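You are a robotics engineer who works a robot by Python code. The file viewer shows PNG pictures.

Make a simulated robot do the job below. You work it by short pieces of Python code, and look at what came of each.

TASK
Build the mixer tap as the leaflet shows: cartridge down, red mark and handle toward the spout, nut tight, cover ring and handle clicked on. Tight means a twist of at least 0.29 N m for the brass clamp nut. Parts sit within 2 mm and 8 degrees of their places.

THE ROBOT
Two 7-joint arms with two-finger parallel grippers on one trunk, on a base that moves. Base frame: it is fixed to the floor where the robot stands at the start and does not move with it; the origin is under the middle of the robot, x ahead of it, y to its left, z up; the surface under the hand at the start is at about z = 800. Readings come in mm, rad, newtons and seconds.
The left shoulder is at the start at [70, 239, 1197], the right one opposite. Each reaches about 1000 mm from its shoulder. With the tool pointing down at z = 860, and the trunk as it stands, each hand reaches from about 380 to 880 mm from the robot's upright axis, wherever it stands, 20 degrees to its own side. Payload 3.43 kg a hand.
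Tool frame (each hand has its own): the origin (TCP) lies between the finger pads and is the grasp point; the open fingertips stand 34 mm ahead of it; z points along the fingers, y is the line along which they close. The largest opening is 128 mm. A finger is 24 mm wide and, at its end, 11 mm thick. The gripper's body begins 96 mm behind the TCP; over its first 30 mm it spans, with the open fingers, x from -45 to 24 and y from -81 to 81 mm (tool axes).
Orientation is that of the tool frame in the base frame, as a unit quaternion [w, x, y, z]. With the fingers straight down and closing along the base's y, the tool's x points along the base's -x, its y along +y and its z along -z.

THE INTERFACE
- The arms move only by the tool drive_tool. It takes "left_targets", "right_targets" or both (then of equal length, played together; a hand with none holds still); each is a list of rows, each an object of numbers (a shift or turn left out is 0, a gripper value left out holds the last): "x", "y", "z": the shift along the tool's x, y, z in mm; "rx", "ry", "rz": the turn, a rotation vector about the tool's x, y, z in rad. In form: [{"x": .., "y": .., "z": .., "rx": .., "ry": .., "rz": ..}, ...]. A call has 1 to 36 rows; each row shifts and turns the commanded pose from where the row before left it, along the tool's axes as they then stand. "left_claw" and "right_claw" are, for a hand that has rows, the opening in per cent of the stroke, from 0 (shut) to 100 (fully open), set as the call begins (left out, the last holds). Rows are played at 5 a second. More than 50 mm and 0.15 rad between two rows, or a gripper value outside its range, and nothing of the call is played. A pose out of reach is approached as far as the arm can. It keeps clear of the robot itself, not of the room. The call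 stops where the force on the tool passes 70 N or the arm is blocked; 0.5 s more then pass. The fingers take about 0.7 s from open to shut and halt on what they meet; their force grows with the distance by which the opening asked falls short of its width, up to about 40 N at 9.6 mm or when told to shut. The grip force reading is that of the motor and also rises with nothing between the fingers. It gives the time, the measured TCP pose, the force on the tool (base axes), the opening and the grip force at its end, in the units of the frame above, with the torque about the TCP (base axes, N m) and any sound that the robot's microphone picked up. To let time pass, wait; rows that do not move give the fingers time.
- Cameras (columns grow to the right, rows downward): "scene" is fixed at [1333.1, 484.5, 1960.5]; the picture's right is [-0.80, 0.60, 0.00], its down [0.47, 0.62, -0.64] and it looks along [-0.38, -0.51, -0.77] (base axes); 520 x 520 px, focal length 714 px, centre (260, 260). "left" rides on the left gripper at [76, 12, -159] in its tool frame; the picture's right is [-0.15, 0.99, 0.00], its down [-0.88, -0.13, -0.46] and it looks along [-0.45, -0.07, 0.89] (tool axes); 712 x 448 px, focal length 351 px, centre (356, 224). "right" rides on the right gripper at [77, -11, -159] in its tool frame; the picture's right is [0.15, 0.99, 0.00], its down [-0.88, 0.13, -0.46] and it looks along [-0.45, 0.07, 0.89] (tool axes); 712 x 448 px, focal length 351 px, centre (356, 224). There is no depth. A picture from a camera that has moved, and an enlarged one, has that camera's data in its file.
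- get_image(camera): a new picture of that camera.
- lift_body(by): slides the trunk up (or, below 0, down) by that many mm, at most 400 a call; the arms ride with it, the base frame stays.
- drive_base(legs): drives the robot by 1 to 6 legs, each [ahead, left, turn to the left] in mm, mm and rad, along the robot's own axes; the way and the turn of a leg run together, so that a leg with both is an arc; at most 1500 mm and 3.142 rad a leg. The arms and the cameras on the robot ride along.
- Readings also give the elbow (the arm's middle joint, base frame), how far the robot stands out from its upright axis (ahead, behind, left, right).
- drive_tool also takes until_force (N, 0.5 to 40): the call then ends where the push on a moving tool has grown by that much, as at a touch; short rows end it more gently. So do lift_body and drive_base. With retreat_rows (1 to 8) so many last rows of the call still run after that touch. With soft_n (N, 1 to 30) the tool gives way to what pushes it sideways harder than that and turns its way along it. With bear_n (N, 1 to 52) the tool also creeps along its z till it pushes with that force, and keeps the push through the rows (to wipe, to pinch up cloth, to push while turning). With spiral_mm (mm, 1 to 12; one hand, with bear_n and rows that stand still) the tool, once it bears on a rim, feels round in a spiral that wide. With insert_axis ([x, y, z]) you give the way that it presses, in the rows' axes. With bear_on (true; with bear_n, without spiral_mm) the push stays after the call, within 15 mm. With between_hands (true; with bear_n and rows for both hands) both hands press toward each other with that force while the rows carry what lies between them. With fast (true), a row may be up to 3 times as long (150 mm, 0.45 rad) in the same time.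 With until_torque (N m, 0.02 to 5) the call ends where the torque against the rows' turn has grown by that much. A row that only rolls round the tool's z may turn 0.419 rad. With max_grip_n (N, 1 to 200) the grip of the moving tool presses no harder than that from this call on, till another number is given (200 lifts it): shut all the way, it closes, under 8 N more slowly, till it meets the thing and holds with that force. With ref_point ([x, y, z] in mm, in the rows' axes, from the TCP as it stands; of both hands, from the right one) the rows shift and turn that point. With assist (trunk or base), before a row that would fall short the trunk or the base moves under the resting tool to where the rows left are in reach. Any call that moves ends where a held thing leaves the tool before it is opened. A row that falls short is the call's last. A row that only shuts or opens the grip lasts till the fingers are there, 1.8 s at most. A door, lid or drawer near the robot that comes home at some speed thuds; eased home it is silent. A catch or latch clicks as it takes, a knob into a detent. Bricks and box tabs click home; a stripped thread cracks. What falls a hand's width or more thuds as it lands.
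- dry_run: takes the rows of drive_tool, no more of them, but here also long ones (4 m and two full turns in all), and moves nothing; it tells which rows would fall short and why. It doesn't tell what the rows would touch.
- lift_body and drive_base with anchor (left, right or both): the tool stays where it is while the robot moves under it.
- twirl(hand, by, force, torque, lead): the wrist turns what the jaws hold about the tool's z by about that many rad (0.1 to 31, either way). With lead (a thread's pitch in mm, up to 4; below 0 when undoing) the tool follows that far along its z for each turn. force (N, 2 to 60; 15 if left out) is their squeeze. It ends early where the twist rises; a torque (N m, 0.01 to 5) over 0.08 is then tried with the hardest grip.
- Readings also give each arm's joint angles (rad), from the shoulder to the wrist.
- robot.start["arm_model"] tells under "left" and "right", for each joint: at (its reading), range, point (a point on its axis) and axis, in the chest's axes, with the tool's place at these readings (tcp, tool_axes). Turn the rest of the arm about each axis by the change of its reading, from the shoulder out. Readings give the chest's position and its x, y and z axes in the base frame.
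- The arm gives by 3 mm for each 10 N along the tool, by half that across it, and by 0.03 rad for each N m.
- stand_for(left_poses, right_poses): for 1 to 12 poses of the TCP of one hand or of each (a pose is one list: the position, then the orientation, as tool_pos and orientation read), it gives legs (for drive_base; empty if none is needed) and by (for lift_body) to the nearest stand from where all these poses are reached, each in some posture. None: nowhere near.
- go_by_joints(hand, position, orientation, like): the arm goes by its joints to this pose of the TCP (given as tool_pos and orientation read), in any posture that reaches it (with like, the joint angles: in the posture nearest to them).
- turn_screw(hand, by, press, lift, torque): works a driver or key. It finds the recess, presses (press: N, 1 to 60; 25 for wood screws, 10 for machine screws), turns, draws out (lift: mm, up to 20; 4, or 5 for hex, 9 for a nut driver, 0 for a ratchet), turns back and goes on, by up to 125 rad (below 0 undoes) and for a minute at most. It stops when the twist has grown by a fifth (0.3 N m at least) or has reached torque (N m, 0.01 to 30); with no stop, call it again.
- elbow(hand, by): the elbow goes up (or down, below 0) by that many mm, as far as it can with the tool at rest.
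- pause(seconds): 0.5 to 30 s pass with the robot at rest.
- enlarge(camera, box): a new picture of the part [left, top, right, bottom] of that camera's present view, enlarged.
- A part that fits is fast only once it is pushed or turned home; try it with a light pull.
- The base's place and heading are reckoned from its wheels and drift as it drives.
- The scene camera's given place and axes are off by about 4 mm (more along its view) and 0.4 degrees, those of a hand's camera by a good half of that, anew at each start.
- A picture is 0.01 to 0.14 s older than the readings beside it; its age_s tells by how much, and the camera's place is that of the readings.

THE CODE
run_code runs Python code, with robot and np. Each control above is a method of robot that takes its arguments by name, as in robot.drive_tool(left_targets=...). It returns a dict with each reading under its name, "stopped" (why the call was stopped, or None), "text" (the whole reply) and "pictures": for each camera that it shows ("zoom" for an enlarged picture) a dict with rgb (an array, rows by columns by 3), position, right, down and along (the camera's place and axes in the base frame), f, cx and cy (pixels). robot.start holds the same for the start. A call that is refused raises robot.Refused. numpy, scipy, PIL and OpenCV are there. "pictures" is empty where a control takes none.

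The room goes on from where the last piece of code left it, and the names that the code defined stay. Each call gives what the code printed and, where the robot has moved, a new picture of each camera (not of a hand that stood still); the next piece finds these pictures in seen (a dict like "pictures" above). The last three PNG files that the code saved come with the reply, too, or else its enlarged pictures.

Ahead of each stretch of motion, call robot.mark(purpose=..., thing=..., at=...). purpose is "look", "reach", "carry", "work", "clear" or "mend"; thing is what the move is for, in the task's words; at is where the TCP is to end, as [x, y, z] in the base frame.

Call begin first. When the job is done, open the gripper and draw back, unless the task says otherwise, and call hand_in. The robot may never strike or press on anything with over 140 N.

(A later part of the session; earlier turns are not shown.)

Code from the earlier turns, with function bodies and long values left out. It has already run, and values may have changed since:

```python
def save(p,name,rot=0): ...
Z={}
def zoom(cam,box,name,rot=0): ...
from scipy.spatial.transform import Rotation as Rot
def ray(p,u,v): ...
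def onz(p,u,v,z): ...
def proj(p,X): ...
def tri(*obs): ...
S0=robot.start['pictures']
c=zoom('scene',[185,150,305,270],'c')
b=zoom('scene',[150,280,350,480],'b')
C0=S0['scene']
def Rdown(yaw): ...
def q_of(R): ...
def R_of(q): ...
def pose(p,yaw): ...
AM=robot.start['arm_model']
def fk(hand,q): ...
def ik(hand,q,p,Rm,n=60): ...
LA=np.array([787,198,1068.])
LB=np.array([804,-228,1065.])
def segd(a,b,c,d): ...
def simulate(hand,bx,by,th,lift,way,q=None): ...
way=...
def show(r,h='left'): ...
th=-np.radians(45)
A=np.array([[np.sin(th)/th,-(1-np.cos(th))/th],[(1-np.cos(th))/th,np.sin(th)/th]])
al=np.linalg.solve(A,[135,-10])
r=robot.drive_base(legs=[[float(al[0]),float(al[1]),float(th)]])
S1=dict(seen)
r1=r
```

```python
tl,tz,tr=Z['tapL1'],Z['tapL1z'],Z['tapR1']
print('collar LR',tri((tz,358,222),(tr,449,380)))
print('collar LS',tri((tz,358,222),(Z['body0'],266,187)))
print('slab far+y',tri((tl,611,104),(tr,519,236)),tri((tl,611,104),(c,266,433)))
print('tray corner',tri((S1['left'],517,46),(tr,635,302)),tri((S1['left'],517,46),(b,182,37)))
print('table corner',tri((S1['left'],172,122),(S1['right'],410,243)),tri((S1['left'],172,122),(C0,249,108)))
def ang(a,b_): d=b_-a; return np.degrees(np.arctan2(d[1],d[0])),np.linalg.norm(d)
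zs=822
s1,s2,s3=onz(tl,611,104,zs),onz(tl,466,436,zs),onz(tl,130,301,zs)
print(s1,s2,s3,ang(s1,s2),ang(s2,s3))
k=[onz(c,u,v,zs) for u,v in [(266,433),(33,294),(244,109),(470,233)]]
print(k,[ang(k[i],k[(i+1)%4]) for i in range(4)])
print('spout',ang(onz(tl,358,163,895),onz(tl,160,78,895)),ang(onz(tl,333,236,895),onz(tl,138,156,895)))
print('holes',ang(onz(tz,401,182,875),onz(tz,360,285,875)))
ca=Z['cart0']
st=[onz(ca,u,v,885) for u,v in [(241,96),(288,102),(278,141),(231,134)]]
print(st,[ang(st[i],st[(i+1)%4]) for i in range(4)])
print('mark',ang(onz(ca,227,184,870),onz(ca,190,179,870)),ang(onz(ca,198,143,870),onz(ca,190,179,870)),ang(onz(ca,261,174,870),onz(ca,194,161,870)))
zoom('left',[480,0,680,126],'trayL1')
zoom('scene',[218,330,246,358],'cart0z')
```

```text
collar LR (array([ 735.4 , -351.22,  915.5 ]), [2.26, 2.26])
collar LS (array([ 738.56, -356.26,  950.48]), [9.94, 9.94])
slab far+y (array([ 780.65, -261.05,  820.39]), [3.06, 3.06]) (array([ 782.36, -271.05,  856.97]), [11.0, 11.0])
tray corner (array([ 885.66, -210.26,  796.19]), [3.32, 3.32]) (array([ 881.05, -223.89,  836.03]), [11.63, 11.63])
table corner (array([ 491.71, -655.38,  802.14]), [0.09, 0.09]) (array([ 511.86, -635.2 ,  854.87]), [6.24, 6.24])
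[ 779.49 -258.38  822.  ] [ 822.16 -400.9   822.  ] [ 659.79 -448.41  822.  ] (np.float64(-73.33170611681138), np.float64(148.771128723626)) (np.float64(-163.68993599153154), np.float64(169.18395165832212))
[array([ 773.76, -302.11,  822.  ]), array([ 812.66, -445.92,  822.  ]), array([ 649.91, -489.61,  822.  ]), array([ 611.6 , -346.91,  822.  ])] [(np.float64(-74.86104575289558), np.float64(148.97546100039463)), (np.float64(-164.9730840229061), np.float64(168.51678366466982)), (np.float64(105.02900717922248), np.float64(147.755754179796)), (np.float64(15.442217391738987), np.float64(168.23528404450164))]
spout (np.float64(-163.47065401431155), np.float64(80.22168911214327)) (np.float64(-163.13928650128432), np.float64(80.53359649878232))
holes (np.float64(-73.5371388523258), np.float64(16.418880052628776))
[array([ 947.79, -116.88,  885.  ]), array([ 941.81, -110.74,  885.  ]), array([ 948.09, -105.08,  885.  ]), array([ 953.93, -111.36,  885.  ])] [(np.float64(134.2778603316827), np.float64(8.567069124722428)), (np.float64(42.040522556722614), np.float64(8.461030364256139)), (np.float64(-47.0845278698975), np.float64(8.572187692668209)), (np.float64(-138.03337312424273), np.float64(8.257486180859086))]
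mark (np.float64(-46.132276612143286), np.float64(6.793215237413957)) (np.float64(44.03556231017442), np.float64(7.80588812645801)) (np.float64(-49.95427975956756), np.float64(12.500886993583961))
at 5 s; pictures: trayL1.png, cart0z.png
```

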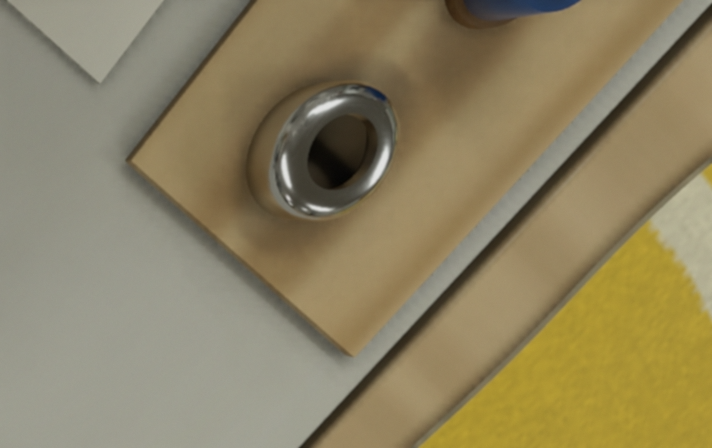

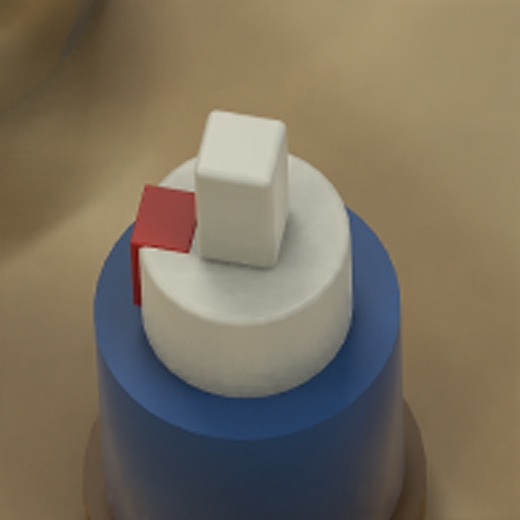

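```python
from scipy.optimize import least_squares
def adj(p,dp,dr):  # world-frame correction of a picture's camera
    Rm=Rot.from_rotvec(dr).as_matrix();q=dict(p);q['position']=np.array(p['position'])+dp
    for k in('right','down','along'):q[k]=Rm@np.array(p[k])
    return q
ty=Z['trayL1']
pairs=[((tl,611,104),(c,266,433),820),((tl,466,436),(c,33,294),820),((tl,130,301),(c,244,109),820),((tz,358,222),(Z['body0'],266,187),915),
((ty,131,161),(b,182,37),806),((ty,355,354),(b,22,141),806),((S1['left'],172,122),(C0,249,108),800),((S1['left'],428,273),(C0,45,214),800),((ty,100,82),(Z['leaf0'],35,222),802)]
def res(x):
    o=[]
    for l,s,z in pairs: o+=list(onz(*l,z)[:2]-onz(adj(s[0],x[:3],x[3:]),s[1],s[2],z)[:2])
    return np.r_[o,x[:3]/15,x[3:]/0.015]
sol=least_squares(res,np.zeros(6));SC=sol.x;print(SC[:3],np.degrees(SC[3:]),sol.fun)
def sc(p): return adj(p,SC[:3],SC[3:])
cs=sc(ca)
base=onz(cs,267,340,812);print('cart stand',base)
def zof(p,u,v,xy):
    o,d=ray(p,u,v);t=((np.array(xy)[:2]-o[:2])@d[:2])/(d[:2]@d[:2]);return o+d*t
for n,uv in dict(blue=(262.5,220),white=(261,174),stem=(259.5,118)).items(): print(n,zof(cs,*uv,base))
print('nut',onz(sc(Z['nut0']),262,248,822),'ring',onz(sc(Z['ring0']),249,218,834),'handle',onz(sc(Z['han0']),337,351,834))
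Ls=sc(Z['leaf0'])
for uv in [(35,222),(478,404),(332,524),(97,270),(277,450)]: print(onz(Ls,*uv,802))
CUR={'r':r1}
def cur():
    r=CUR['r'];return np.array(r['left_tool_pos'],float),R_of(r['left_orientation'])
def yaw_of(R):
    M=R.as_matrix();return np.degrees(np.arctan2(-M[1,0],-M[0,0]))
def rows_from(poses,start=None):
    p,R=start if start is not None else cur();rows=[]
    for p2,R2 in poses:
        d=R.inv().apply(np.array(p2)-p);w=(R.inv()*R2).as_rotvec()
        rows.append(dict(zip(['x','y','z','rx','ry','rz'],[round(float(a),5) for a in np.r_[d,w]])));p,R=np.array(p2,float),R2
    return rows
def path(way,vmax=38,wmax=0.13,blend=40,start=None,n=None):
    p0,R0_=start if start is not None else cur();y0=yaw_of(R0_)
    if y0<-100:y0+=360
    tilt0=(R0_*Rdown(y0).inv()).as_rotvec()
    k=vmax/np.degrees(wmax)
    W=np.array([np.r_[p0,y0*k]]+[np.r_[p,y*k] for p,y in way],float)
    pts=[W[0]]
    for i in range(1,len(W)-1):
        a,b_=W[i-1]-W[i],W[i+1]-W[i];la,lb=np.linalg.norm(a),np.linalg.norm(b_)
        A_=W[i]+a/la*min(blend,la/2);B_=W[i]+b_/lb*min(blend,lb/2)
        for s in np.linspace(0,1,15):pts.append((1-s)**2*A_+2*s*(1-s)*W[i]+s*s*B_)
    pts.append(W[-1]);pts=np.array(pts);dd=np.diff(pts,axis=0)
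    S=np.r_[0,np.cumsum(np.maximum(np.linalg.norm(dd[:,:3],axis=1),np.abs(dd[:,3])))]
    if n is None:n=int(np.ceil(S[-1]/vmax))+2
    v=np.array([min(1,(i+1)/3,(n-i)/3) for i in range(n)]);s=np.cumsum(v)/v.sum()
    out=[]
    for si in s:
        x=np.array([np.interp(si*S[-1],S,pts[:,j]) for j in range(4)])
        out.append((x[:3],Rot.from_rotvec(tilt0*(1-si))*Rdown(x[3]/k)))
    return out
def go(way,claw=None,dry=False,pk={},**kw):
    rows=rows_from(path(way,**pk))
    if dry: print(len(rows),robot.dry_run(left_targets=rows)['text']);return
    if claw is not None:kw['left_claw']=claw
    r=robot.drive_tool(left_targets=rows,**kw);CUR['r']=r;show(r);print('  elbow',r['left_elbow'],r['left_joint angles']);return r
go([([950,-75,1110],125),([950,-75,990],134.6)],dry=True)
```

```text
[-13.63  46.88 -11.71] [-0.08 -0.01  1.07] [ 0.58  2.86  2.22  2.    0.03  0.72  0.49  0.39 -1.78 -1.91 -1.4  -2.
 -0.88 -1.35  1.41 -0.65 -0.72  0.16 -0.91  3.13 -0.78 -0.09 -0.01  1.24]
cart stand [950.66 -66.39 812.  ]
blue [950.26 -66.14 852.9 ]
white [950.07 -66.03 868.06]
stem [949.81 -65.86 886.15]
nut [982.92  73.47 822.  ] ring [ 941.39 -158.2   834.  ] handle [921.02 108.51 834.  ]
[ 847.71 -195.7   802.  ]
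[640.05 212.56 802.  ]
[827.25 221.26 802.  ]
[ 832.31 -111.75  802.  ]
[818.89 139.95 802.  ]
28 every row is in reach
at 5 s; pictures: scene
```

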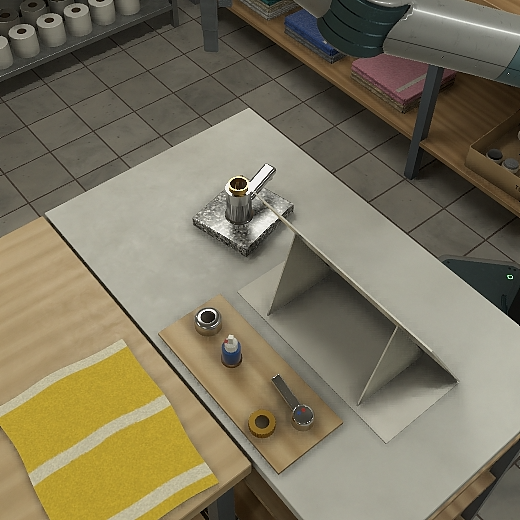

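```python
robot.mark(purpose='reach',thing='cartridge',at=[950,-66,891])
r=go([([950,-66,1110],110),([950,-66,975],134.6)],claw=40)
print(r['text'])
```

```text
t 11.4 stop None pos [949.5, -66.5, 973.6] yaw 134.82 zaxis(mrad) [-7.08 -1.39] F [0.6, -0.6, -0.2] T [0.01, -0.02, 0.0] gap 51.1 grip 0.0
  elbow [768.0, 205.7, 1303.8] [1.595, 1.07, -1.88, 1.389, -1.501, 1.29, 0.291]
clock: 11.4
left_tool_pos: [949.5, -66.5, 973.6]
left_orientation: [0.002, 0.923, -0.384, -0.003]
left_ft_force: [0.6, -0.6, -0.2]
left_wrist_torque: [0.01, -0.02, 0.0]
left_finger_gap: 51.1
left_grasp_force: 0.0
left_joint angles: [1.595, 1.07, -1.88, 1.389, -1.501, 1.29, 0.291]
left_elbow: [768.0, 205.7, 1303.8]
right_tool_pos: [210.1, -583.7, 1242.9]
right_orientation: [-0.001, 0.377, 0.926, 0.001]
right_ft_force: [0.8, 0.5, -0.2]
right_wrist_torque: [0.01, -0.01, -0.03]
right_finger_gap: 128.0
right_grasp_force: 0.0
right_joint angles: [-0.346, 2.281, 0.452, 2.126, -0.984, 1.244, -2.4]
right_elbow: [-116.2, -544.4, 1570.0]
left joints allow a turn about the tool's z of: [3.142, -2.618]
trunk travel left (down, up): [-787.0, 153.0]
robot x, y, heading: [130.5, -9.6, -0.774]
stands out: [726.0, 299.0, 675.0, 642.0]
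chest position: [134.3, -13.2, 1306.0]
chest axes: [[0.715, -0.6991, -0.0034], [0.6991, 0.715, -0.0004], [0.0027, -0.002, 1.0]]
at 11 s; pictures: scene, left
```

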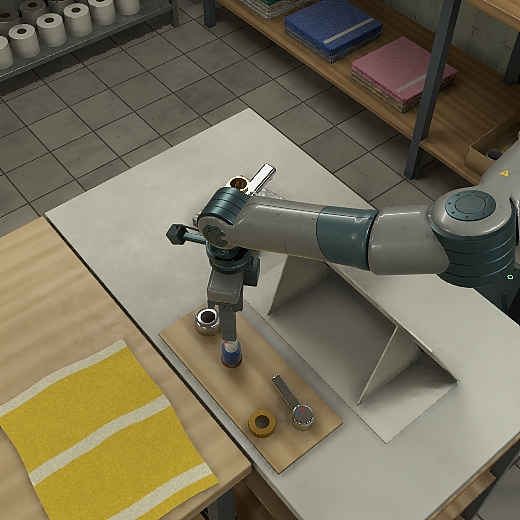

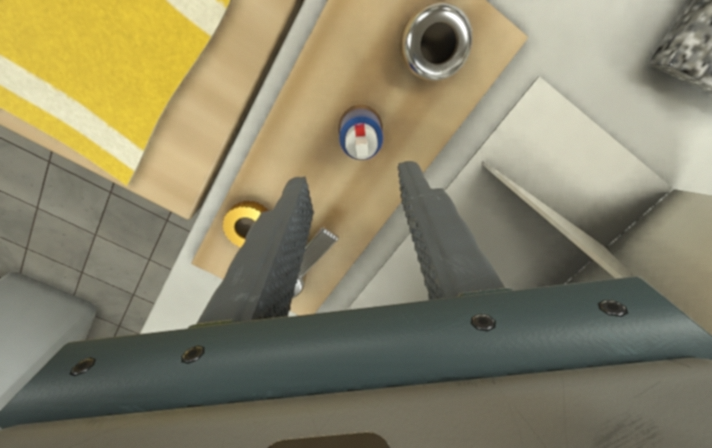

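```python
S2=dict(seen); r2=r
zoom('left',[310,100,412,164],'cartL2')
zoom('left',[270,130,450,243],'fingL2')
zoom('scene',[195,300,270,375],'cartS2')
```

```text
at 11 s; pictures: cartL2.png, fingL2.png, cartS2.png
```

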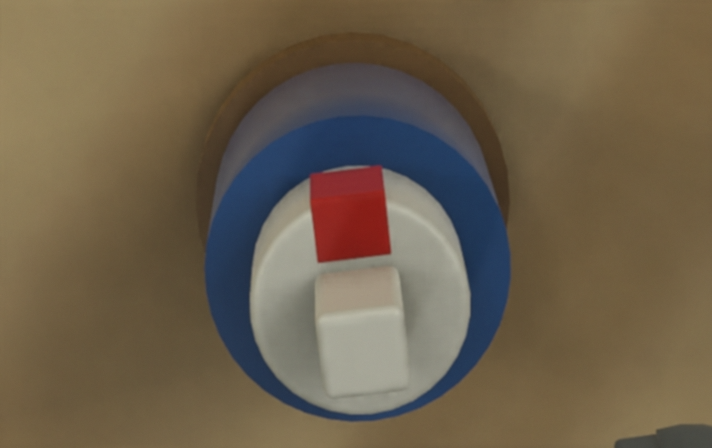

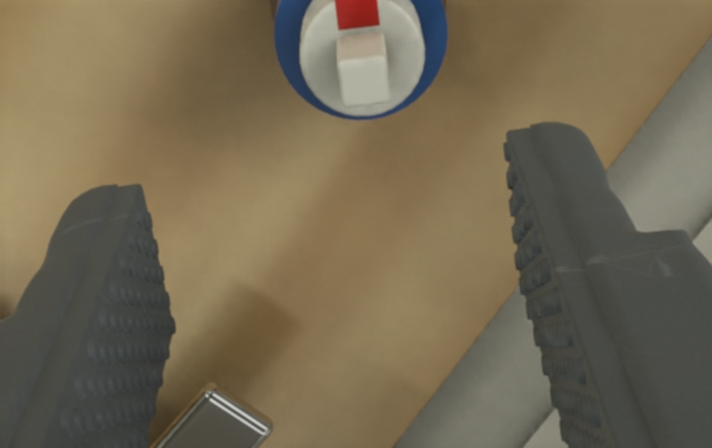

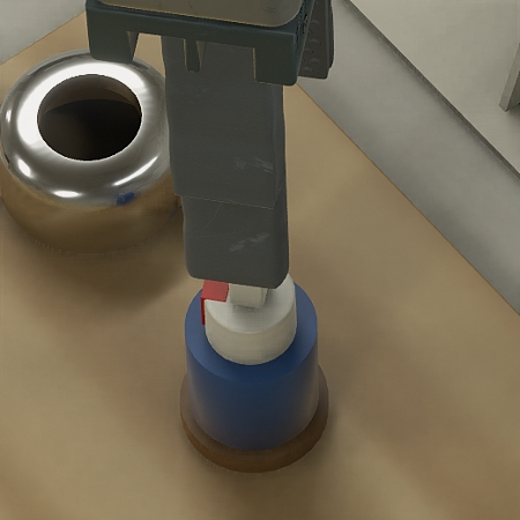

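```python
zoom('left',[390,0,560,107],'ringL2')
zoom('left',[170,180,370,306],'nutL2')
zoom('scene',[150,170,330,350],'handS2')
```

```text
at 11 s; pictures: ringL2.png, nutL2.png, handS2.png
```

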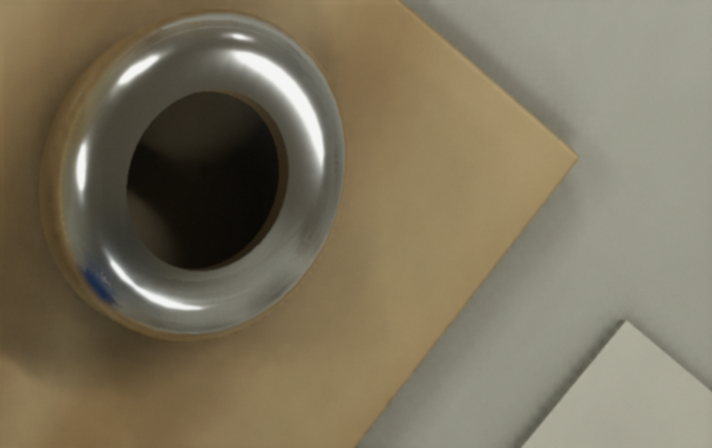

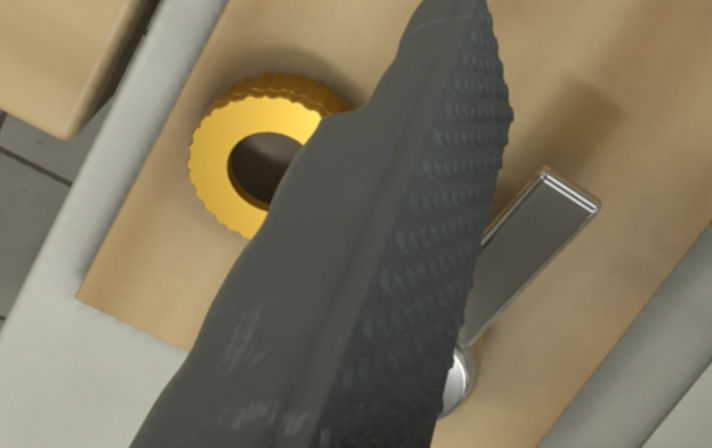

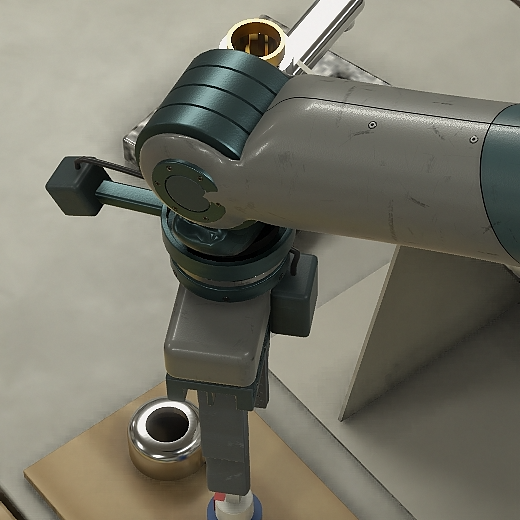

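```python
import cv2
from scipy.ndimage import map_coordinates,gaussian_filter
def intool(p,r):
    t=np.array(r['left_tool_pos']);Ri=R_of(r['left_orientation']).inv();q=dict(p)
    q['position']=Ri.apply(p['position']-t)
    for k in('right','down','along'):q[k]=Ri.apply(p[k])
    return q
np.set_printoptions(precision=4)
for p,rr in((S0['left'],robot.start),(S1['left'],r1),(S2['left'],r2)):
    q=intool(p,rr);print(q['position'],q['right'],q['along'])
np.set_printoptions(precision=2)
def edgepts(p,C,rad,w=1.0,arcs=((0,360),),step=4,sig=1.2):
    im=gaussian_filter(p['rgb'].astype(float),(sig,sig,0));out=[]
    for a0,a1 in arcs:
      for a in np.radians(np.arange(a0,a1,step)):
        rs=np.linspace(rad-w,rad+w,61);X=np.array(C)+np.outer(rs,[np.cos(a),np.sin(a),0]);uv=proj(p,X)
        if uv.min()<2 or uv[:,0].max()>im.shape[1]-3 or uv[:,1].max()>im.shape[0]-3:continue
        v=np.stack([map_coordinates(im[...,k],[uv[:,1]-.5,uv[:,0]-.5],order=1) for k in range(3)],1)
        g=np.linalg.norm(gaussian_filter(v,(2,0),order=(1,0),mode='nearest'),axis=1);i=g.argmax()
        if 2<i<58:out.append(uv[i])
    return np.array(out)
def fitc(p,uv,z):
    X=np.array([onz(p,u,v,z)[:2] for u,v in uv]);A=np.c_[2*X,np.ones(len(X))];s=np.linalg.lstsq(A,(X**2).sum(1),rcond=None)[0]
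    x0=[s[0],s[1],np.sqrt(s[2]+s[0]**2+s[1]**2)]
    s=least_squares(lambda x:np.linalg.norm(X-x[:2],axis=1)-x[2],x0,loss='cauchy',f_scale=0.08)
    return s.x,np.median(np.abs(s.fun))
def circle(p,uv0,z,rad,w=1.0,arcs=((0,360),),name=''):
    C=onz(p,*uv0,z)
    for ww in (w,w*0.6):
        uv=edgepts(p,C,rad,ww,arcs);x,e=fitc(p,uv,z);C=np.r_[x[:2],z];rad=x[2]
    print(name,'centre',C,'r %.2f'%rad,'res %.2f'%e,len(uv),'px',proj(p,C));return C,rad,uv
cl=Z['cartL2']
circle(cl,(358,266),853,17.5,name='blue');circle(cl,(360,304),868,12,name='white')
print('stem',onz(cl,363,354,886))
print('mark',ang(onz(cl,318,262,868),onz(cl,391,253,868)),ang(onz(cl,312,198,868),onz(cl,384,190,868)))
fl=intool(Z['fingL2'],r2)
for uv in [(142,184),(175,328),(506,132)]: print('finger',onz(fl,*uv,34))
rl=Z['ringL2']
circle(rl,(207,180),834,14.5,name='ring hole');circle(sc(Z['ring0']),(249,218),834,14.5,name='ring hole S');circle(ty,(341,151),834,14.5,w=2,name='ring hole L1')
print(tri((rl,577,156),(ty,131,161)),tri((rl,626,321),(ty,100,82)))
s2=sc(Z['cartS2']);t,R=cur()
for X in [(12,-36.5,34),(-12,-36.5,34),(12,-25.5,34),(-12,-25.5,34)]: print(proj(s2,t+R.apply(X)))
circle(cs,(262.5,220),853,17.5,arcs=((-80,190),),name='blue S')
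```

```text
[  76.3759   12.273  -160.0759] [-0.1475  0.9891  0.0007] [-0.4511 -0.068   0.8899]
[  76.5424   12.3367 -159.6401] [-0.147   0.9892  0.0026] [-0.4509 -0.0695  0.8899]
[  75.1997   11.4641 -158.7365] [-0.1456  0.9893  0.0006] [-0.4505 -0.0669  0.8902]
blue centre [950.57 -76.65 853.  ] r 17.43 res 0.02 90 px [357.57 272.5 ]
white centre [950.53 -76.56 868.  ] r 11.96 res 0.03 89 px [360.07 306.92]
stem [950.48 -76.36 886.  ]
mark (np.float64(-136.61332545390607), np.float64(7.907527342267902)) (np.float64(-137.36664714695087), np.float64(7.697591397913394))
finger [ 12.41 -27.15  34.  ]
finger [-11.09 -27.02  34.  ]
finger [12.49 26.12 34.  ]
ring hole centre [ 943.09 -166.07  834.  ] r 14.57 res 0.02 90 px [207.37 182.56]
ring hole S centre [ 941.5  -158.04  834.  ] r 14.38 res 0.03 90 px [249.38 218.89]
ring hole L1 centre [ 940.81 -159.05  834.  ] r 14.44 res 0.13 90 px [342.61 152.38]
(array([ 881.67, -212.63,  808.99]), [3.64, 3.64]) (array([ 848.47, -199.45,  804.47]), [3.88, 3.88])
[166.49 249.01]
[263.62 261.94]
[175.26 211.57]
[271.85 224.34]
blue S centre [950.32 -66.14 853.  ] r 17.35 res 0.05 68 px [262.6 219.9]
at 11 s; pictures: none, as the robot has not moved
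```

```python
robot.mark(purpose='reach',thing='cartridge',at=[951,-76,891])
r=go([([950.6,-75.8,935],133.5),([950.6,-75.8,891],133.5)],pk=dict(vmax=18))
S3=r['pictures'];r3=r;print(S3.keys())
zoom('left',[290,140,420,222],'cartL3')
zoom('scene',[200,310,262,372],'cartS3')
```

```text
t 13.3 stop None pos [950.7, -74.8, 892.2] yaw 133.23 zaxis(mrad) [2.63 1.04] F [0.5, 0.5, 0.3] T [-0.02, 0.0, 0.02] gap 51.1 grip 0.0
  elbow [770.7, 182.1, 1265.0] [1.447, 1.004, -1.88, 1.297, -1.525, 1.148, 0.253]
dict_keys([])
at 13 s; pictures: scene, left, cartL3.png, cartS3.png
```

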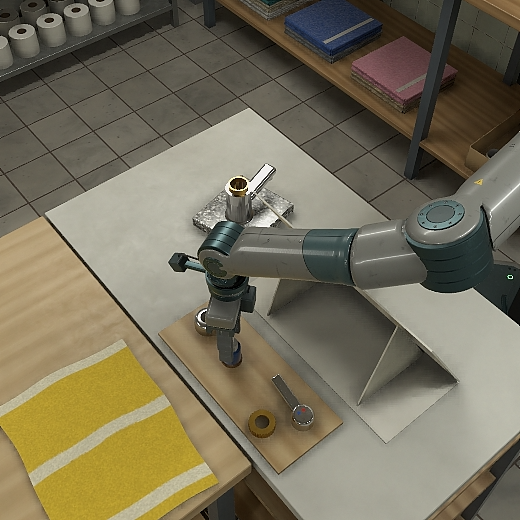

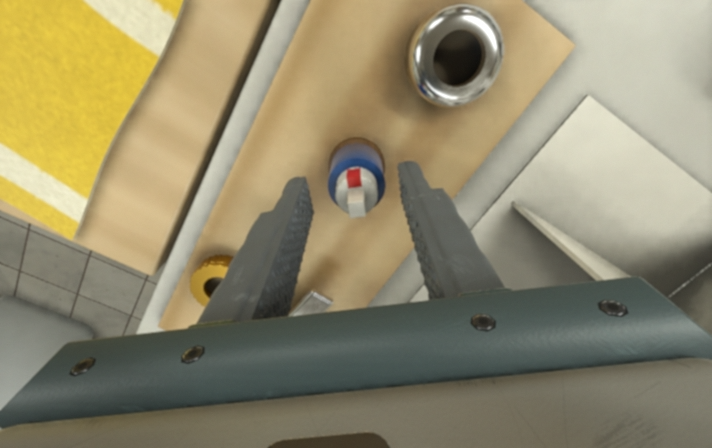

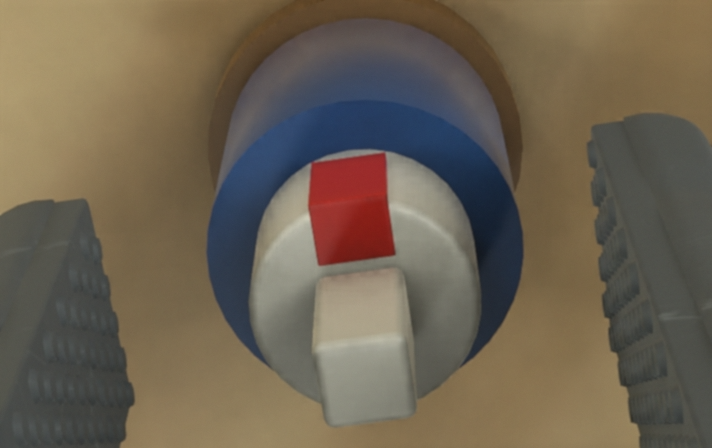

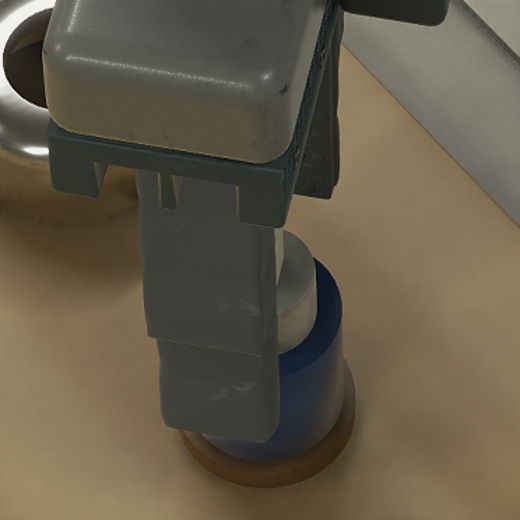

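```python
S3=dict(seen)
CAMS=[intool(p,rr) for p,rr in((S0['left'],robot.start),(S1['left'],r1),(S2['left'],r2),(S3['left'],r3))]
def camR(p): return Rot.from_matrix(np.array([p['right'],p['down'],p['along']]).T)
MT=np.mean([q['position'] for q in CAMS],0);MR=Rot.concatenate([camR(q) for q in CAMS]).mean();print(MT,MR.as_matrix().T)
def toolcam(p):
    q=dict(p);q['position']=MT;q['right'],q['down'],q['along']=MR.as_matrix().T;return q
def toolpose(p):
    R=camR(p)*MR.inv();return p['position']-R.apply(MT),R
for p in (S2['left'],S3['left'],Z['cartL3']):
    t,R=toolpose(p);print(t,yaw_of(R),R.as_matrix()[:2,2]*1000)
c3=Z['cartL3']
B3=circle(c3,(365,252),853,17.5,arcs=((-165,70),),name='blue');W3=circle(c3,(365,305),868,11.9,arcs=((20,100),(160,250)),name='white')
print('tri blue',tri((c3,*proj(c3,B3[0])),(cl,357.57,272.5)))
print('tri mark',tri((c3,319,266),(cl,318,262)),tri((c3,395,254),(cl,391,253)))
print('mark',ang(onz(c3,319,266,868),onz(c3,395,254,868)))
t3=toolcam(c3)
for z in (37,38,39,40,41): print(z,fitc(t3,B3[2],z))
print('white',fitc(t3,W3[2],24))
for uv in [(85,198),(134,397),(591,126)]: print('finger',onz(t3,*uv,34))
p=zoom('left',[400,0,610,132],'ringL3')
print(seen['left']['position'],p['position'])
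```

```text
[  75.97   11.96 -159.18] [[-0.15  0.99  0.  ]
 [-0.88 -0.13 -0.46]
 [-0.45 -0.07  0.89]]
[949.21 -65.63 973.18] 134.87337596988482 [-7.3  -1.25]
[950.63 -74.99 891.1 ] 133.2616331659942 [ 2.44 -1.9 ]
[950.63 -74.99 891.1 ] 133.2616331659942 [ 2.44 -1.9 ]
blue centre [950.66 -76.59 853.  ] r 17.34 res 0.02 59 px [364.78 254.19]
white centre [950.64 -76.59 868.  ] r 11.94 res 0.03 43 px [364.97 306.53]
tri blue (array([950.69, -76.68, 853.22]), [0.05, 0.05])
tri mark (array([957.35, -78.07, 869.54]), [0.0, 0.0]) (array([951.6 , -83.33, 868.89]), [0.07, 0.07])
mark (np.float64(-135.58096183870325), np.float64(7.8235763916403975))
37 (array([ 1.49,  1.17, 17.25]), np.float64(0.016047295895059932))
38 (array([ 1.11,  1.11, 17.34]), np.float64(0.016133953032742454))
39 (array([ 0.73,  1.06, 17.43]), np.float64(0.016220687094257613))
40 (array([ 0.35,  1.  , 17.51]), np.float64(0.01630749927391406))
41 (array([-0.03,  0.95, 17.6 ]), np.float64(0.01639439070438442))
white (array([ 0.71,  1.06, 12.  ]), np.float64(0.034453524826082216))
finger [ 13.24 -27.08  34.  ]
finger [-10.37 -26.6   34.  ]
finger [13.24 26.65 34.  ]
[ 993.6 -138.2 1050.5] [ 993.6 -138.2 1050.5]
at 13 s; pictures: ringL3.png
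```

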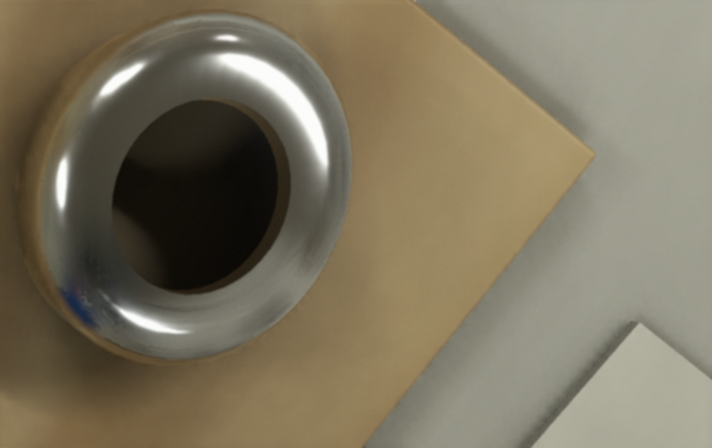

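```python
def cur():
    return toolpose(robot.get_image(camera='left')['pictures']['left'])
def drive(rows,**kw):
    r=robot.drive_tool(left_targets=rows,**kw);CUR['r']=r;show(r)
    for l in r['text'].split('\n'):
        if not l.startswith(('clock','left_','right_','trunk','robot x','stands','chest')):print('   >',l)
    return r
def where():
    t,R=cur();print('  tool',t,'yaw %.2f'%yaw_of(R),'tilt',R.as_matrix()[:2,2]*1000)
r=drive([dict(x=-0.7,y=1.2,z=2.0)]);where()
r=drive([{},{}],left_claw=0);where()
p=zoom('left',[290,140,420,222],'cartL4')
p=zoom('scene',[200,310,262,372],'cartS4')
```

```text
t 14.0 stop None pos [948.2, -76.1, 889.2] yaw 133.23 zaxis(mrad) [ 3.67 -1.59] F [-0.3, -0.4, -0.4] T [0.0, -0.01, 0.02] gap 51.1 grip 0.0
   > left joints allow a turn about the tool's z of: [3.142, -2.618]
  tool [948.91 -74.1  891.32] yaw 133.26 tilt [ 1.65 -2.02]
t 14.7 stop None pos [948.2, -76.2, 889.2] yaw 133.33 zaxis(mrad) [ 3.67 -1.58] F [0.4, 0.6, 0.7] T [0.02, -0.02, 0.02] gap 22.6 grip 39.0
   > left joints allow a turn about the tool's z of: [3.142, -2.618]
  tool [948.88 -74.21 891.38] yaw 133.30 tilt [1.14 0.04]
at 15 s; pictures: scene, left, cartL4.png, cartS4.png
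```

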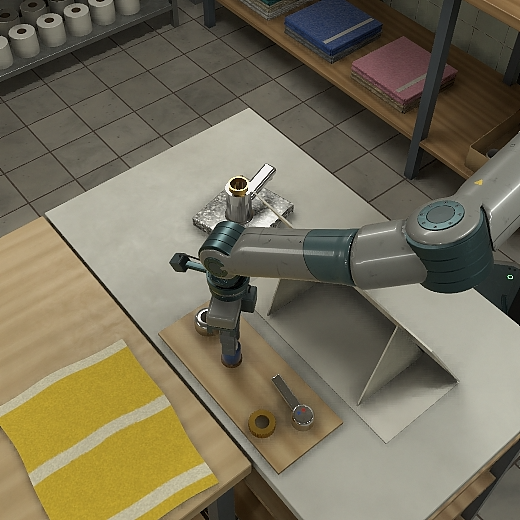

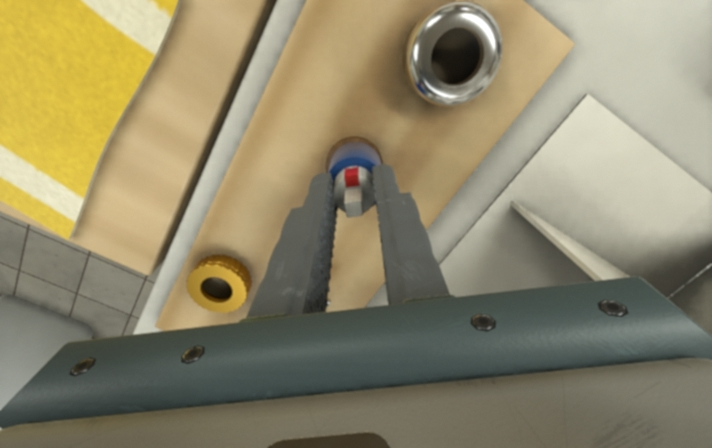

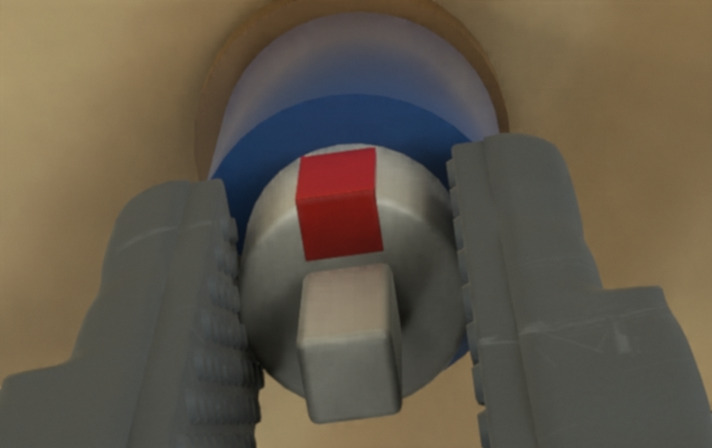

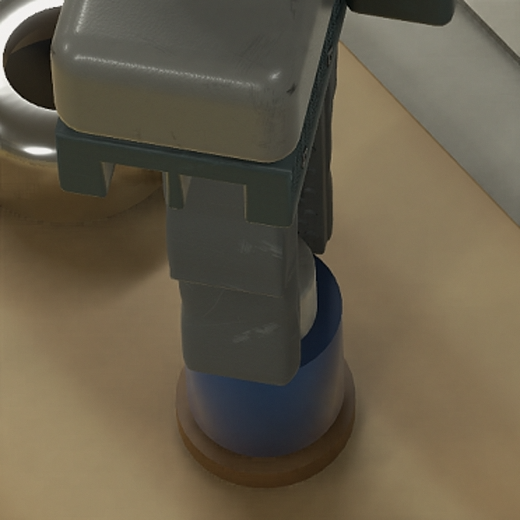

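```python
S4=dict(seen);r4=r
p=robot.enlarge(camera='left',box=[150,240,290,328])['pictures']['zoom'];Z['nutL4']=p
def cur():
    t,R=toolpose(robot.get_image(camera='left')['pictures']['left']);r=CUR['r']
    return (t+np.array(r['left_tool_pos']))/2,Rot.concatenate([R,R_of(r['left_orientation'])]).mean()
def go(way,claw=None,dry=False,pk={},**kw):
    st=cur();rows=rows_from(path(way,start=st,**pk),start=st)
    if dry: print(len(rows),robot.dry_run(left_targets=rows)['text']);return
    if claw is not None:kw['left_claw']=claw
    r=drive(rows,**kw);print('  rows',len(rows),'elbow',r['left_elbow'],r['left_joint angles']);where();return r
t,R=cur()
way=[([t[0],t[1],990],133.3),([950,-270,1030],85),([860,-365,1035],45),([737,-357,1025],16.5)]
go(way,dry=True)
robot.mark(purpose='carry',thing='cartridge',at=[737,-357,953])
r=go(way,pk=dict(vmax=30,blend=55));r5=r
p=zoom('left',[280,80,440,215],'cartL5')
p=zoom('scene',[200,125,280,205],'cartS5')
```

```text
20 every row is in reach
t 20.1 stop None pos [738.5, -355.4, 1024.2] yaw 16.68 zaxis(mrad) [3.38 4.54] F [0.2, 0.1, -1.0] T [0.0, -0.01, 0.01] gap 22.6 grip 40.3
   > left joints allow a turn about the tool's z of: [1.745, -4.363]
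  rows 21 elbow [756.4, -20.3, 1321.6] [1.63, 0.534, -1.784, 1.503, -1.511, 1.393, -1.117]
  tool [ 738.41 -355.29 1024.14] yaw 16.75 tilt [3.08 4.07]
at 20 s; pictures: scene, left, cartL5.png, cartS5.png
```

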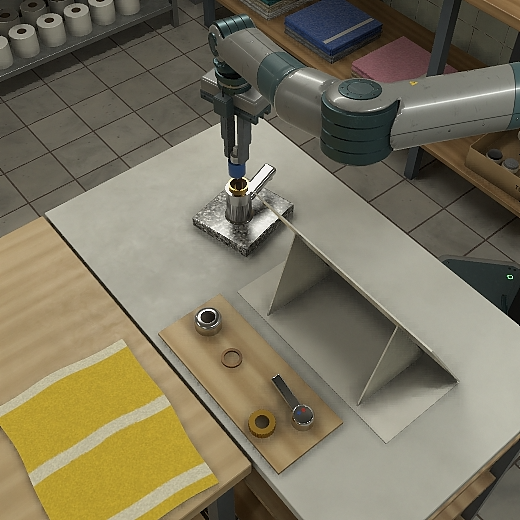

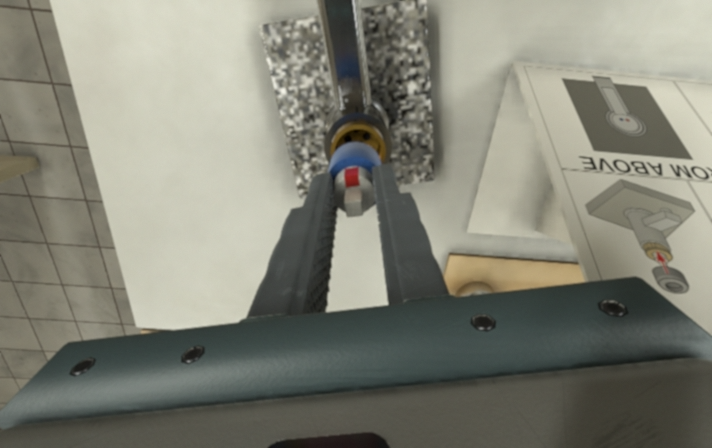

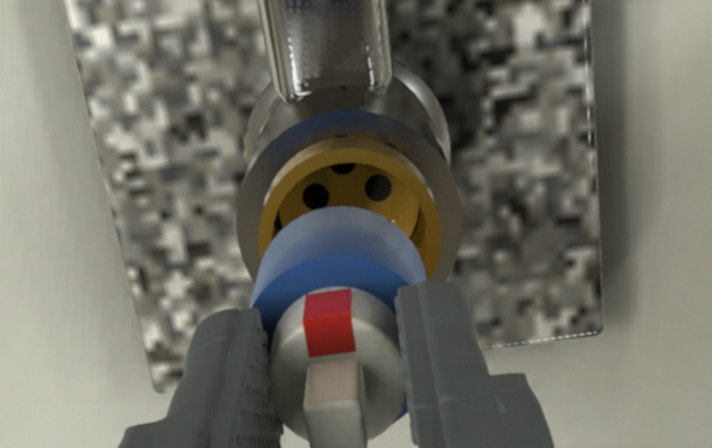

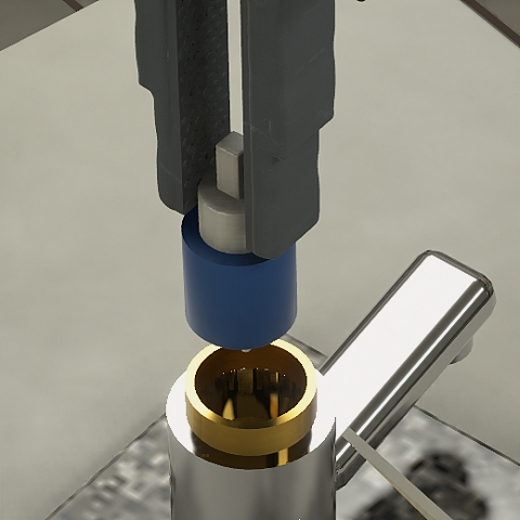

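```python
S5=dict(seen)
p5=zoom('left',[295,105,420,184],'colL5')
q5=zoom('scene',[214,152,262,200],'colS5')
w5=zoom('left',[190,0,510,201],'slabL5')
t5=toolcam(p5)
k5=toolcam(robot.enlarge(camera='left',box=[290,140,420,222])['pictures']['zoom']);k4=toolcam(Z['cartL4'])
for k in(k4,k5):
    circle(k,proj(k,[1.3,0,37.8]),37.8,17.5,w=1.5,arcs=((-45,45),),name='blue top')
    circle(k,proj(k,[1.3,0,22.5]),22.5,12,w=1.0,arcs=((110,150),(215,250)),name='white top')
print('mark t',ang(onz(k4,306,261,22),onz(k4,384,251,22)))
circle(t5,proj(t5,[1.3,0,80]),80,17.5,w=1.5,arcs=((-55,55),),name='blue bottom')
for z in (106,109,112):
    C=onz(toolcam(Z['cartL5']),350,246,z)
    circle(t5,proj(t5,C),z,18,w=1.2,arcs=((-80,80),),name='bore')
    circle(t5,proj(t5,C),z,21,w=1.2,arcs=((-95,95),),name='collar')
```

```text
blue top centre [ 1.85  0.12 37.8 ] r 17.46 res 0.01 23 px [355.11 249.85]
white top centre [ 2.63  0.07 22.5 ] r 12.51 res 0.21 19 px [352.88 296.5 ]
blue top centre [ 1.94  0.13 37.8 ] r 17.41 res 0.01 23 px [355.09 249.11]
white top centre [ 2.63  0.36 22.5 ] r 12.68 res 0.08 19 px [355.75 296.11]
mark t (np.float64(90.63328528181763), np.float64(7.936914161021389))
blue bottom centre [-0.6   0.18 80.  ] r 18.08 res 0.02 28 px [345.49 354.95]
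bore centre [  2.49   2.58 106.  ] r 18.07 res 0.02 40 px [359.91 270.95]
collar centre [  2.54   2.54 106.  ] r 21.18 res 0.03 48 px [359.59 270.6 ]
bore centre [  1.65   2.47 109.  ] r 18.27 res 0.02 40 px [359.92 270.96]
collar centre [  1.71   2.43 109.  ] r 21.42 res 0.03 48 px [359.6  270.64]
bore centre [  1.15   1.5  112.  ] r 17.59 res 0.17 33 px [353.42 269.56]
collar centre [  0.88   2.33 112.  ] r 21.65 res 0.03 48 px [359.63 270.6 ]
at 20 s; pictures: colL5.png, colS5.png, slabL5.png
```

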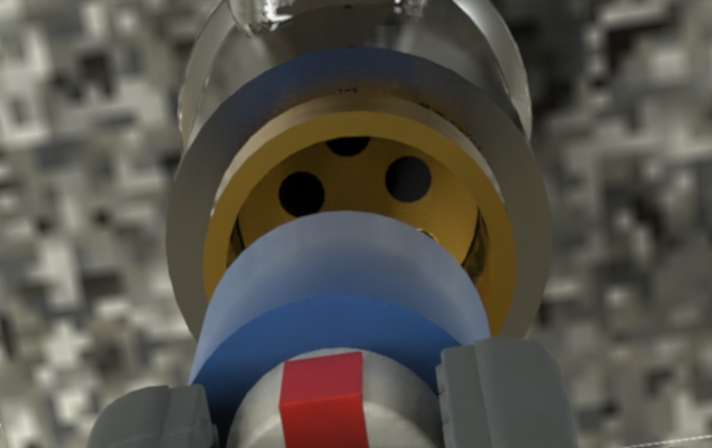

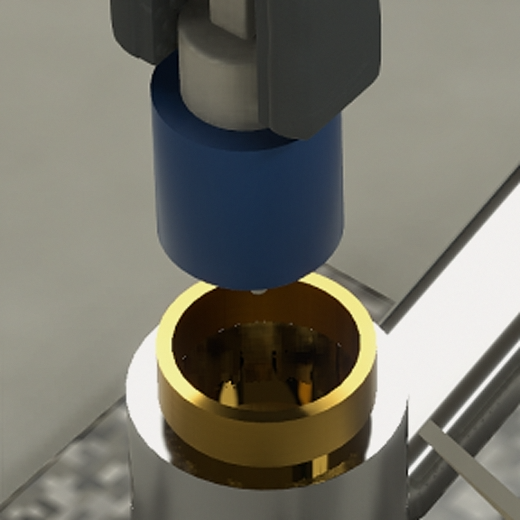

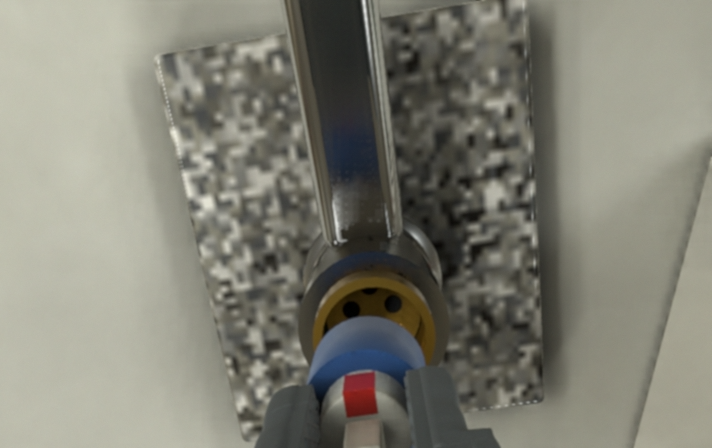

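```python
s5=sc(q5)
Cc=circle(s5,(266,347),915,18,w=1.5,arcs=((-60,170),),name='bore S')
Cc2=circle(sc(Z['body0']),(266,187),915,18,w=1.5,name='bore S0');Cc3=circle(sc(Z['body0']),(266,187),915,21,w=1.0,name='collar S0')
Cb=circle(s5,(250.5,224),947.5,17.5,w=1.5,arcs=((-25,135),),name='blue bottom S')
Ct=circle(s5,(246.5,86),981.5,17.5,w=1.5,arcs=((-60,70),),name='blue top S')
t,R=cur()
# hand-camera rays (tool frame)
uvb=(345.49,354.95);uvc=(359.8,270.8)
Pb=onz(t5,*uvb,72.4);print('cart bottom (tool)',Pb)
Pbw=t+R.apply(Pb)
# shift scene cam so that it agrees on the cartridge bottom
o,d=ray(s5,*proj(s5,Cb[0]));off=(Pbw-o)-d*((Pbw-o)@d);print('scene shift',off)
s5b=adj(s5,off,np.zeros(3))
def worldcam(p,t,R):
    q=toolcam(p);q['position']=t+R.apply(q['position'])
    for k in('right','down','along'):q[k]=R.apply(q[k])
    return q
w=worldcam(p5,t,R)
X,e=tri((w,*uvc),(s5b,*proj(s5,Cc[0])));print('collar',X,e,'rel',X-Pbw)
print('hand only',onz(w,*uvc,t[2]-105)-Pbw)
Xt,e=tri((worldcam(k5,t,R),355.09,249.11),(s5b,*proj(s5,Ct[0])));print('top rel',Xt-Pbw,e)
ww=worldcam(w5,t,R)
print('slab',ang(onz(ww,242,441,824),onz(ww,155,57,824)),ang(onz(ww,543,401,824),onz(ww,526,3,824)),ang(onz(ww,543,401,824),onz(ww,242,441,824)))
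print('ports',ang(onz(w,408,179,885),onz(w,301.5,193.5,885)), 'yaw',yaw_of(R),t)
```

```text
bore S centre [ 734.43 -349.27  915.  ] r 17.88 res 0.05 58 px [266.82 344.31]
bore S0 centre [ 734.33 -349.46  915.  ] r 17.97 res 0.09 90 px [266.23 187.12]
collar S0 centre [ 734.27 -349.47  915.  ] r 21.21 res 0.10 90 px [266.41 186.97]
blue bottom S centre [ 737.11 -349.22  947.5 ] r 17.30 res 0.07 40 px [251.  225.2]
blue top S centre [ 736.78 -350.    981.5 ] r 17.29 res 0.05 33 px [245.3   86.53]
cart bottom (tool) [ 1.83  0.56 72.4 ]
scene shift [-0.03 -5.38  4.75]
collar [ 734.93 -353.39  920.99] [0.17, 0.17] rel [ -1.79   1.6  -30.74]
hand only [ -1.41   1.81 -32.6 ]
top rel [-0.06 -0.51 34.38] [0.08, 0.08]
slab (np.float64(-164.03636829328437), np.float64(168.2687374797152)) (np.float64(-163.55926580576556), np.float64(165.87519053766056)) (np.float64(-73.62173097711882), np.float64(149.51218229920056))
ports (np.float64(-73.96330536118234), np.float64(16.083023777929846)) yaw 16.75349244185846 [ 738.41 -355.29 1024.14]
at 20 s; pictures: none, as the robot has not moved
```

```python
robot.mark(purpose='carry',thing='cartridge',at=[737,-353,958])
r=go([([736.9,-353.35,997],16.85)],pk=dict(vmax=14))
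p6=zoom('left',[295,115,420,194],'colL6')
q6=zoom('scene',[214,160,262,208],'colS6')
t6=toolcam(p6)
circle(t6,proj(t6,[1.83,0.56,72.4]),72.4,17.5,w=0.5,arcs=((-55,55),),name='blue bottom')
circle(t6,proj(t6,[1.83,0.56,77]),77,21.1,w=1.2,arcs=((-80,80),),name='collar')
s6=sc(q6)
```

```text
t 21.4 stop None pos [735.2, -354.6, 997.2] yaw 16.68 zaxis(mrad) [-5.94 -0.87] F [-0.5, 0.1, 0.0] T [0.01, -0.01, -0.01] gap 22.6 grip 40.3
   > left joints allow a turn about the tool's z of: [1.745, -4.189]
  rows 4 elbow [756.4, -21.1, 1306.9] [1.59, 0.532, -1.791, 1.501, -1.538, 1.356, -1.114]
  tool [ 735.31 -354.88  997.4 ] yaw 16.72 tilt [-4.44 -0.47]
blue bottom centre [ 1.75  0.57 72.4 ] r 17.56 res 0.02 28 px [345.74 298.85]
collar centre [ 2.51  1.29 77.  ] r 19.98 res 0.36 35 px [350.68 280.45]
at 21 s; pictures: scene, left, colL6.png, colS6.png
```

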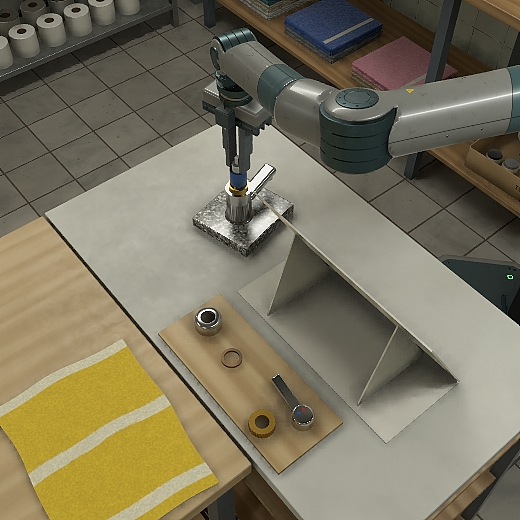

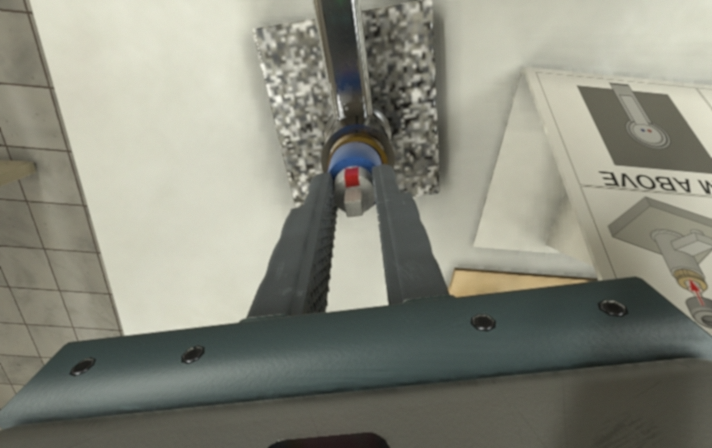

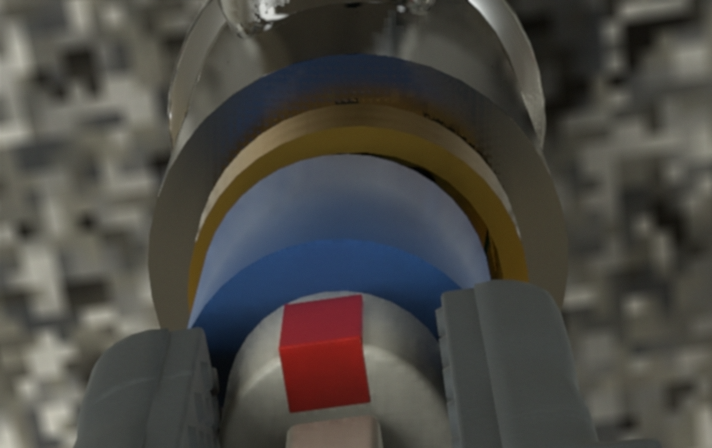

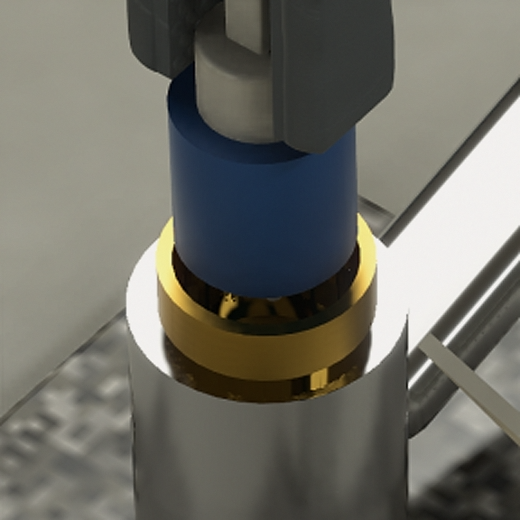

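```python
def circle_fixed(p,C,rad,w=0.8,arcs=((0,360),),name=''):
    C=np.array(C,float)
    for ww in(w,w*0.7):
        uv=edgepts(p,C,rad,ww,arcs,step=3);X=np.array([onz(p,u,v,C[2])[:2] for u,v in uv])
        s=least_squares(lambda x:np.linalg.norm(X-x,axis=1)-rad,C[:2],loss='cauchy',f_scale=0.08);C[:2]=s.x
    print(name,C,'res %.2f'%np.median(np.abs(s.fun)),len(uv));return C
def pts_circle(p,pts,z,rad=None):
    X=np.array([onz(p,u,v,z)[:2] for u,v in pts]);x,_=fitc(p,pts,z)
    if rad is None:return np.r_[x[:2],z],x[2]
    s=least_squares(lambda c_:np.linalg.norm(X-c_,axis=1)-rad,x[:2]);return np.r_[s.x,z]
C=pts_circle(t6,[(189,285),(222,195),(357,125),(480,178),(527,272)],77,21.1);print(C)
Ch=circle_fixed(t6,C,21.1,arcs=((-80,80),),name='collar')
circle(t6,proj(t6,Ch),77,21.1,w=0.5,arcs=((-80,80),))
circle(t6,proj(t6,Ch+[0,0,11]),88,27,w=1.2,arcs=((-95,-25),(25,95)))
Cb=circle_fixed(s6,pts_circle(s6,[(175,250),(210,287),(266,298),(330,278),(355,240)],919,17.4),17.4,arcs=((-25,135),),name='blue S')
t,R=cur();Pbw=t+R.apply([1.85,0.57,72.3])
o,d=ray(s6,*proj(s6,Cb));off=(Pbw-o)-d*((Pbw-o)@d);print('scene shift',off)
s6b=adj(s6,off,np.zeros(3));w=worldcam(p6,t,R)
X,e=tri((w,*proj(t6,Ch)),(s6b,*proj(s6,[734.33,-349.4,915])));print('collar',X,e,'rel',X-Pbw,'tool',R.inv().apply(X-Pbw))
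```

```text
[ 0.04  1.9  77.  ]
collar [ 0.09  1.95 77.  ] res 0.03 54
 centre [ 0.31  1.93 77.  ] r 20.91 res 0.01 40 px [358.39 296.79]
 centre [ 0.54  1.99 88.  ] r 26.85 res 0.04 36 px [358.28 268.28]
blue S [ 733.02 -351.35  919.  ] res 0.08 54
scene shift [-0.75 -4.9   4.62]
collar [ 734.2  -353.13  920.88] [0.04, 0.04] rel [ 1.15  1.78 -4.23] tool [-1.63  1.37  4.22]
at 21 s; pictures: none, as the robot has not moved
```

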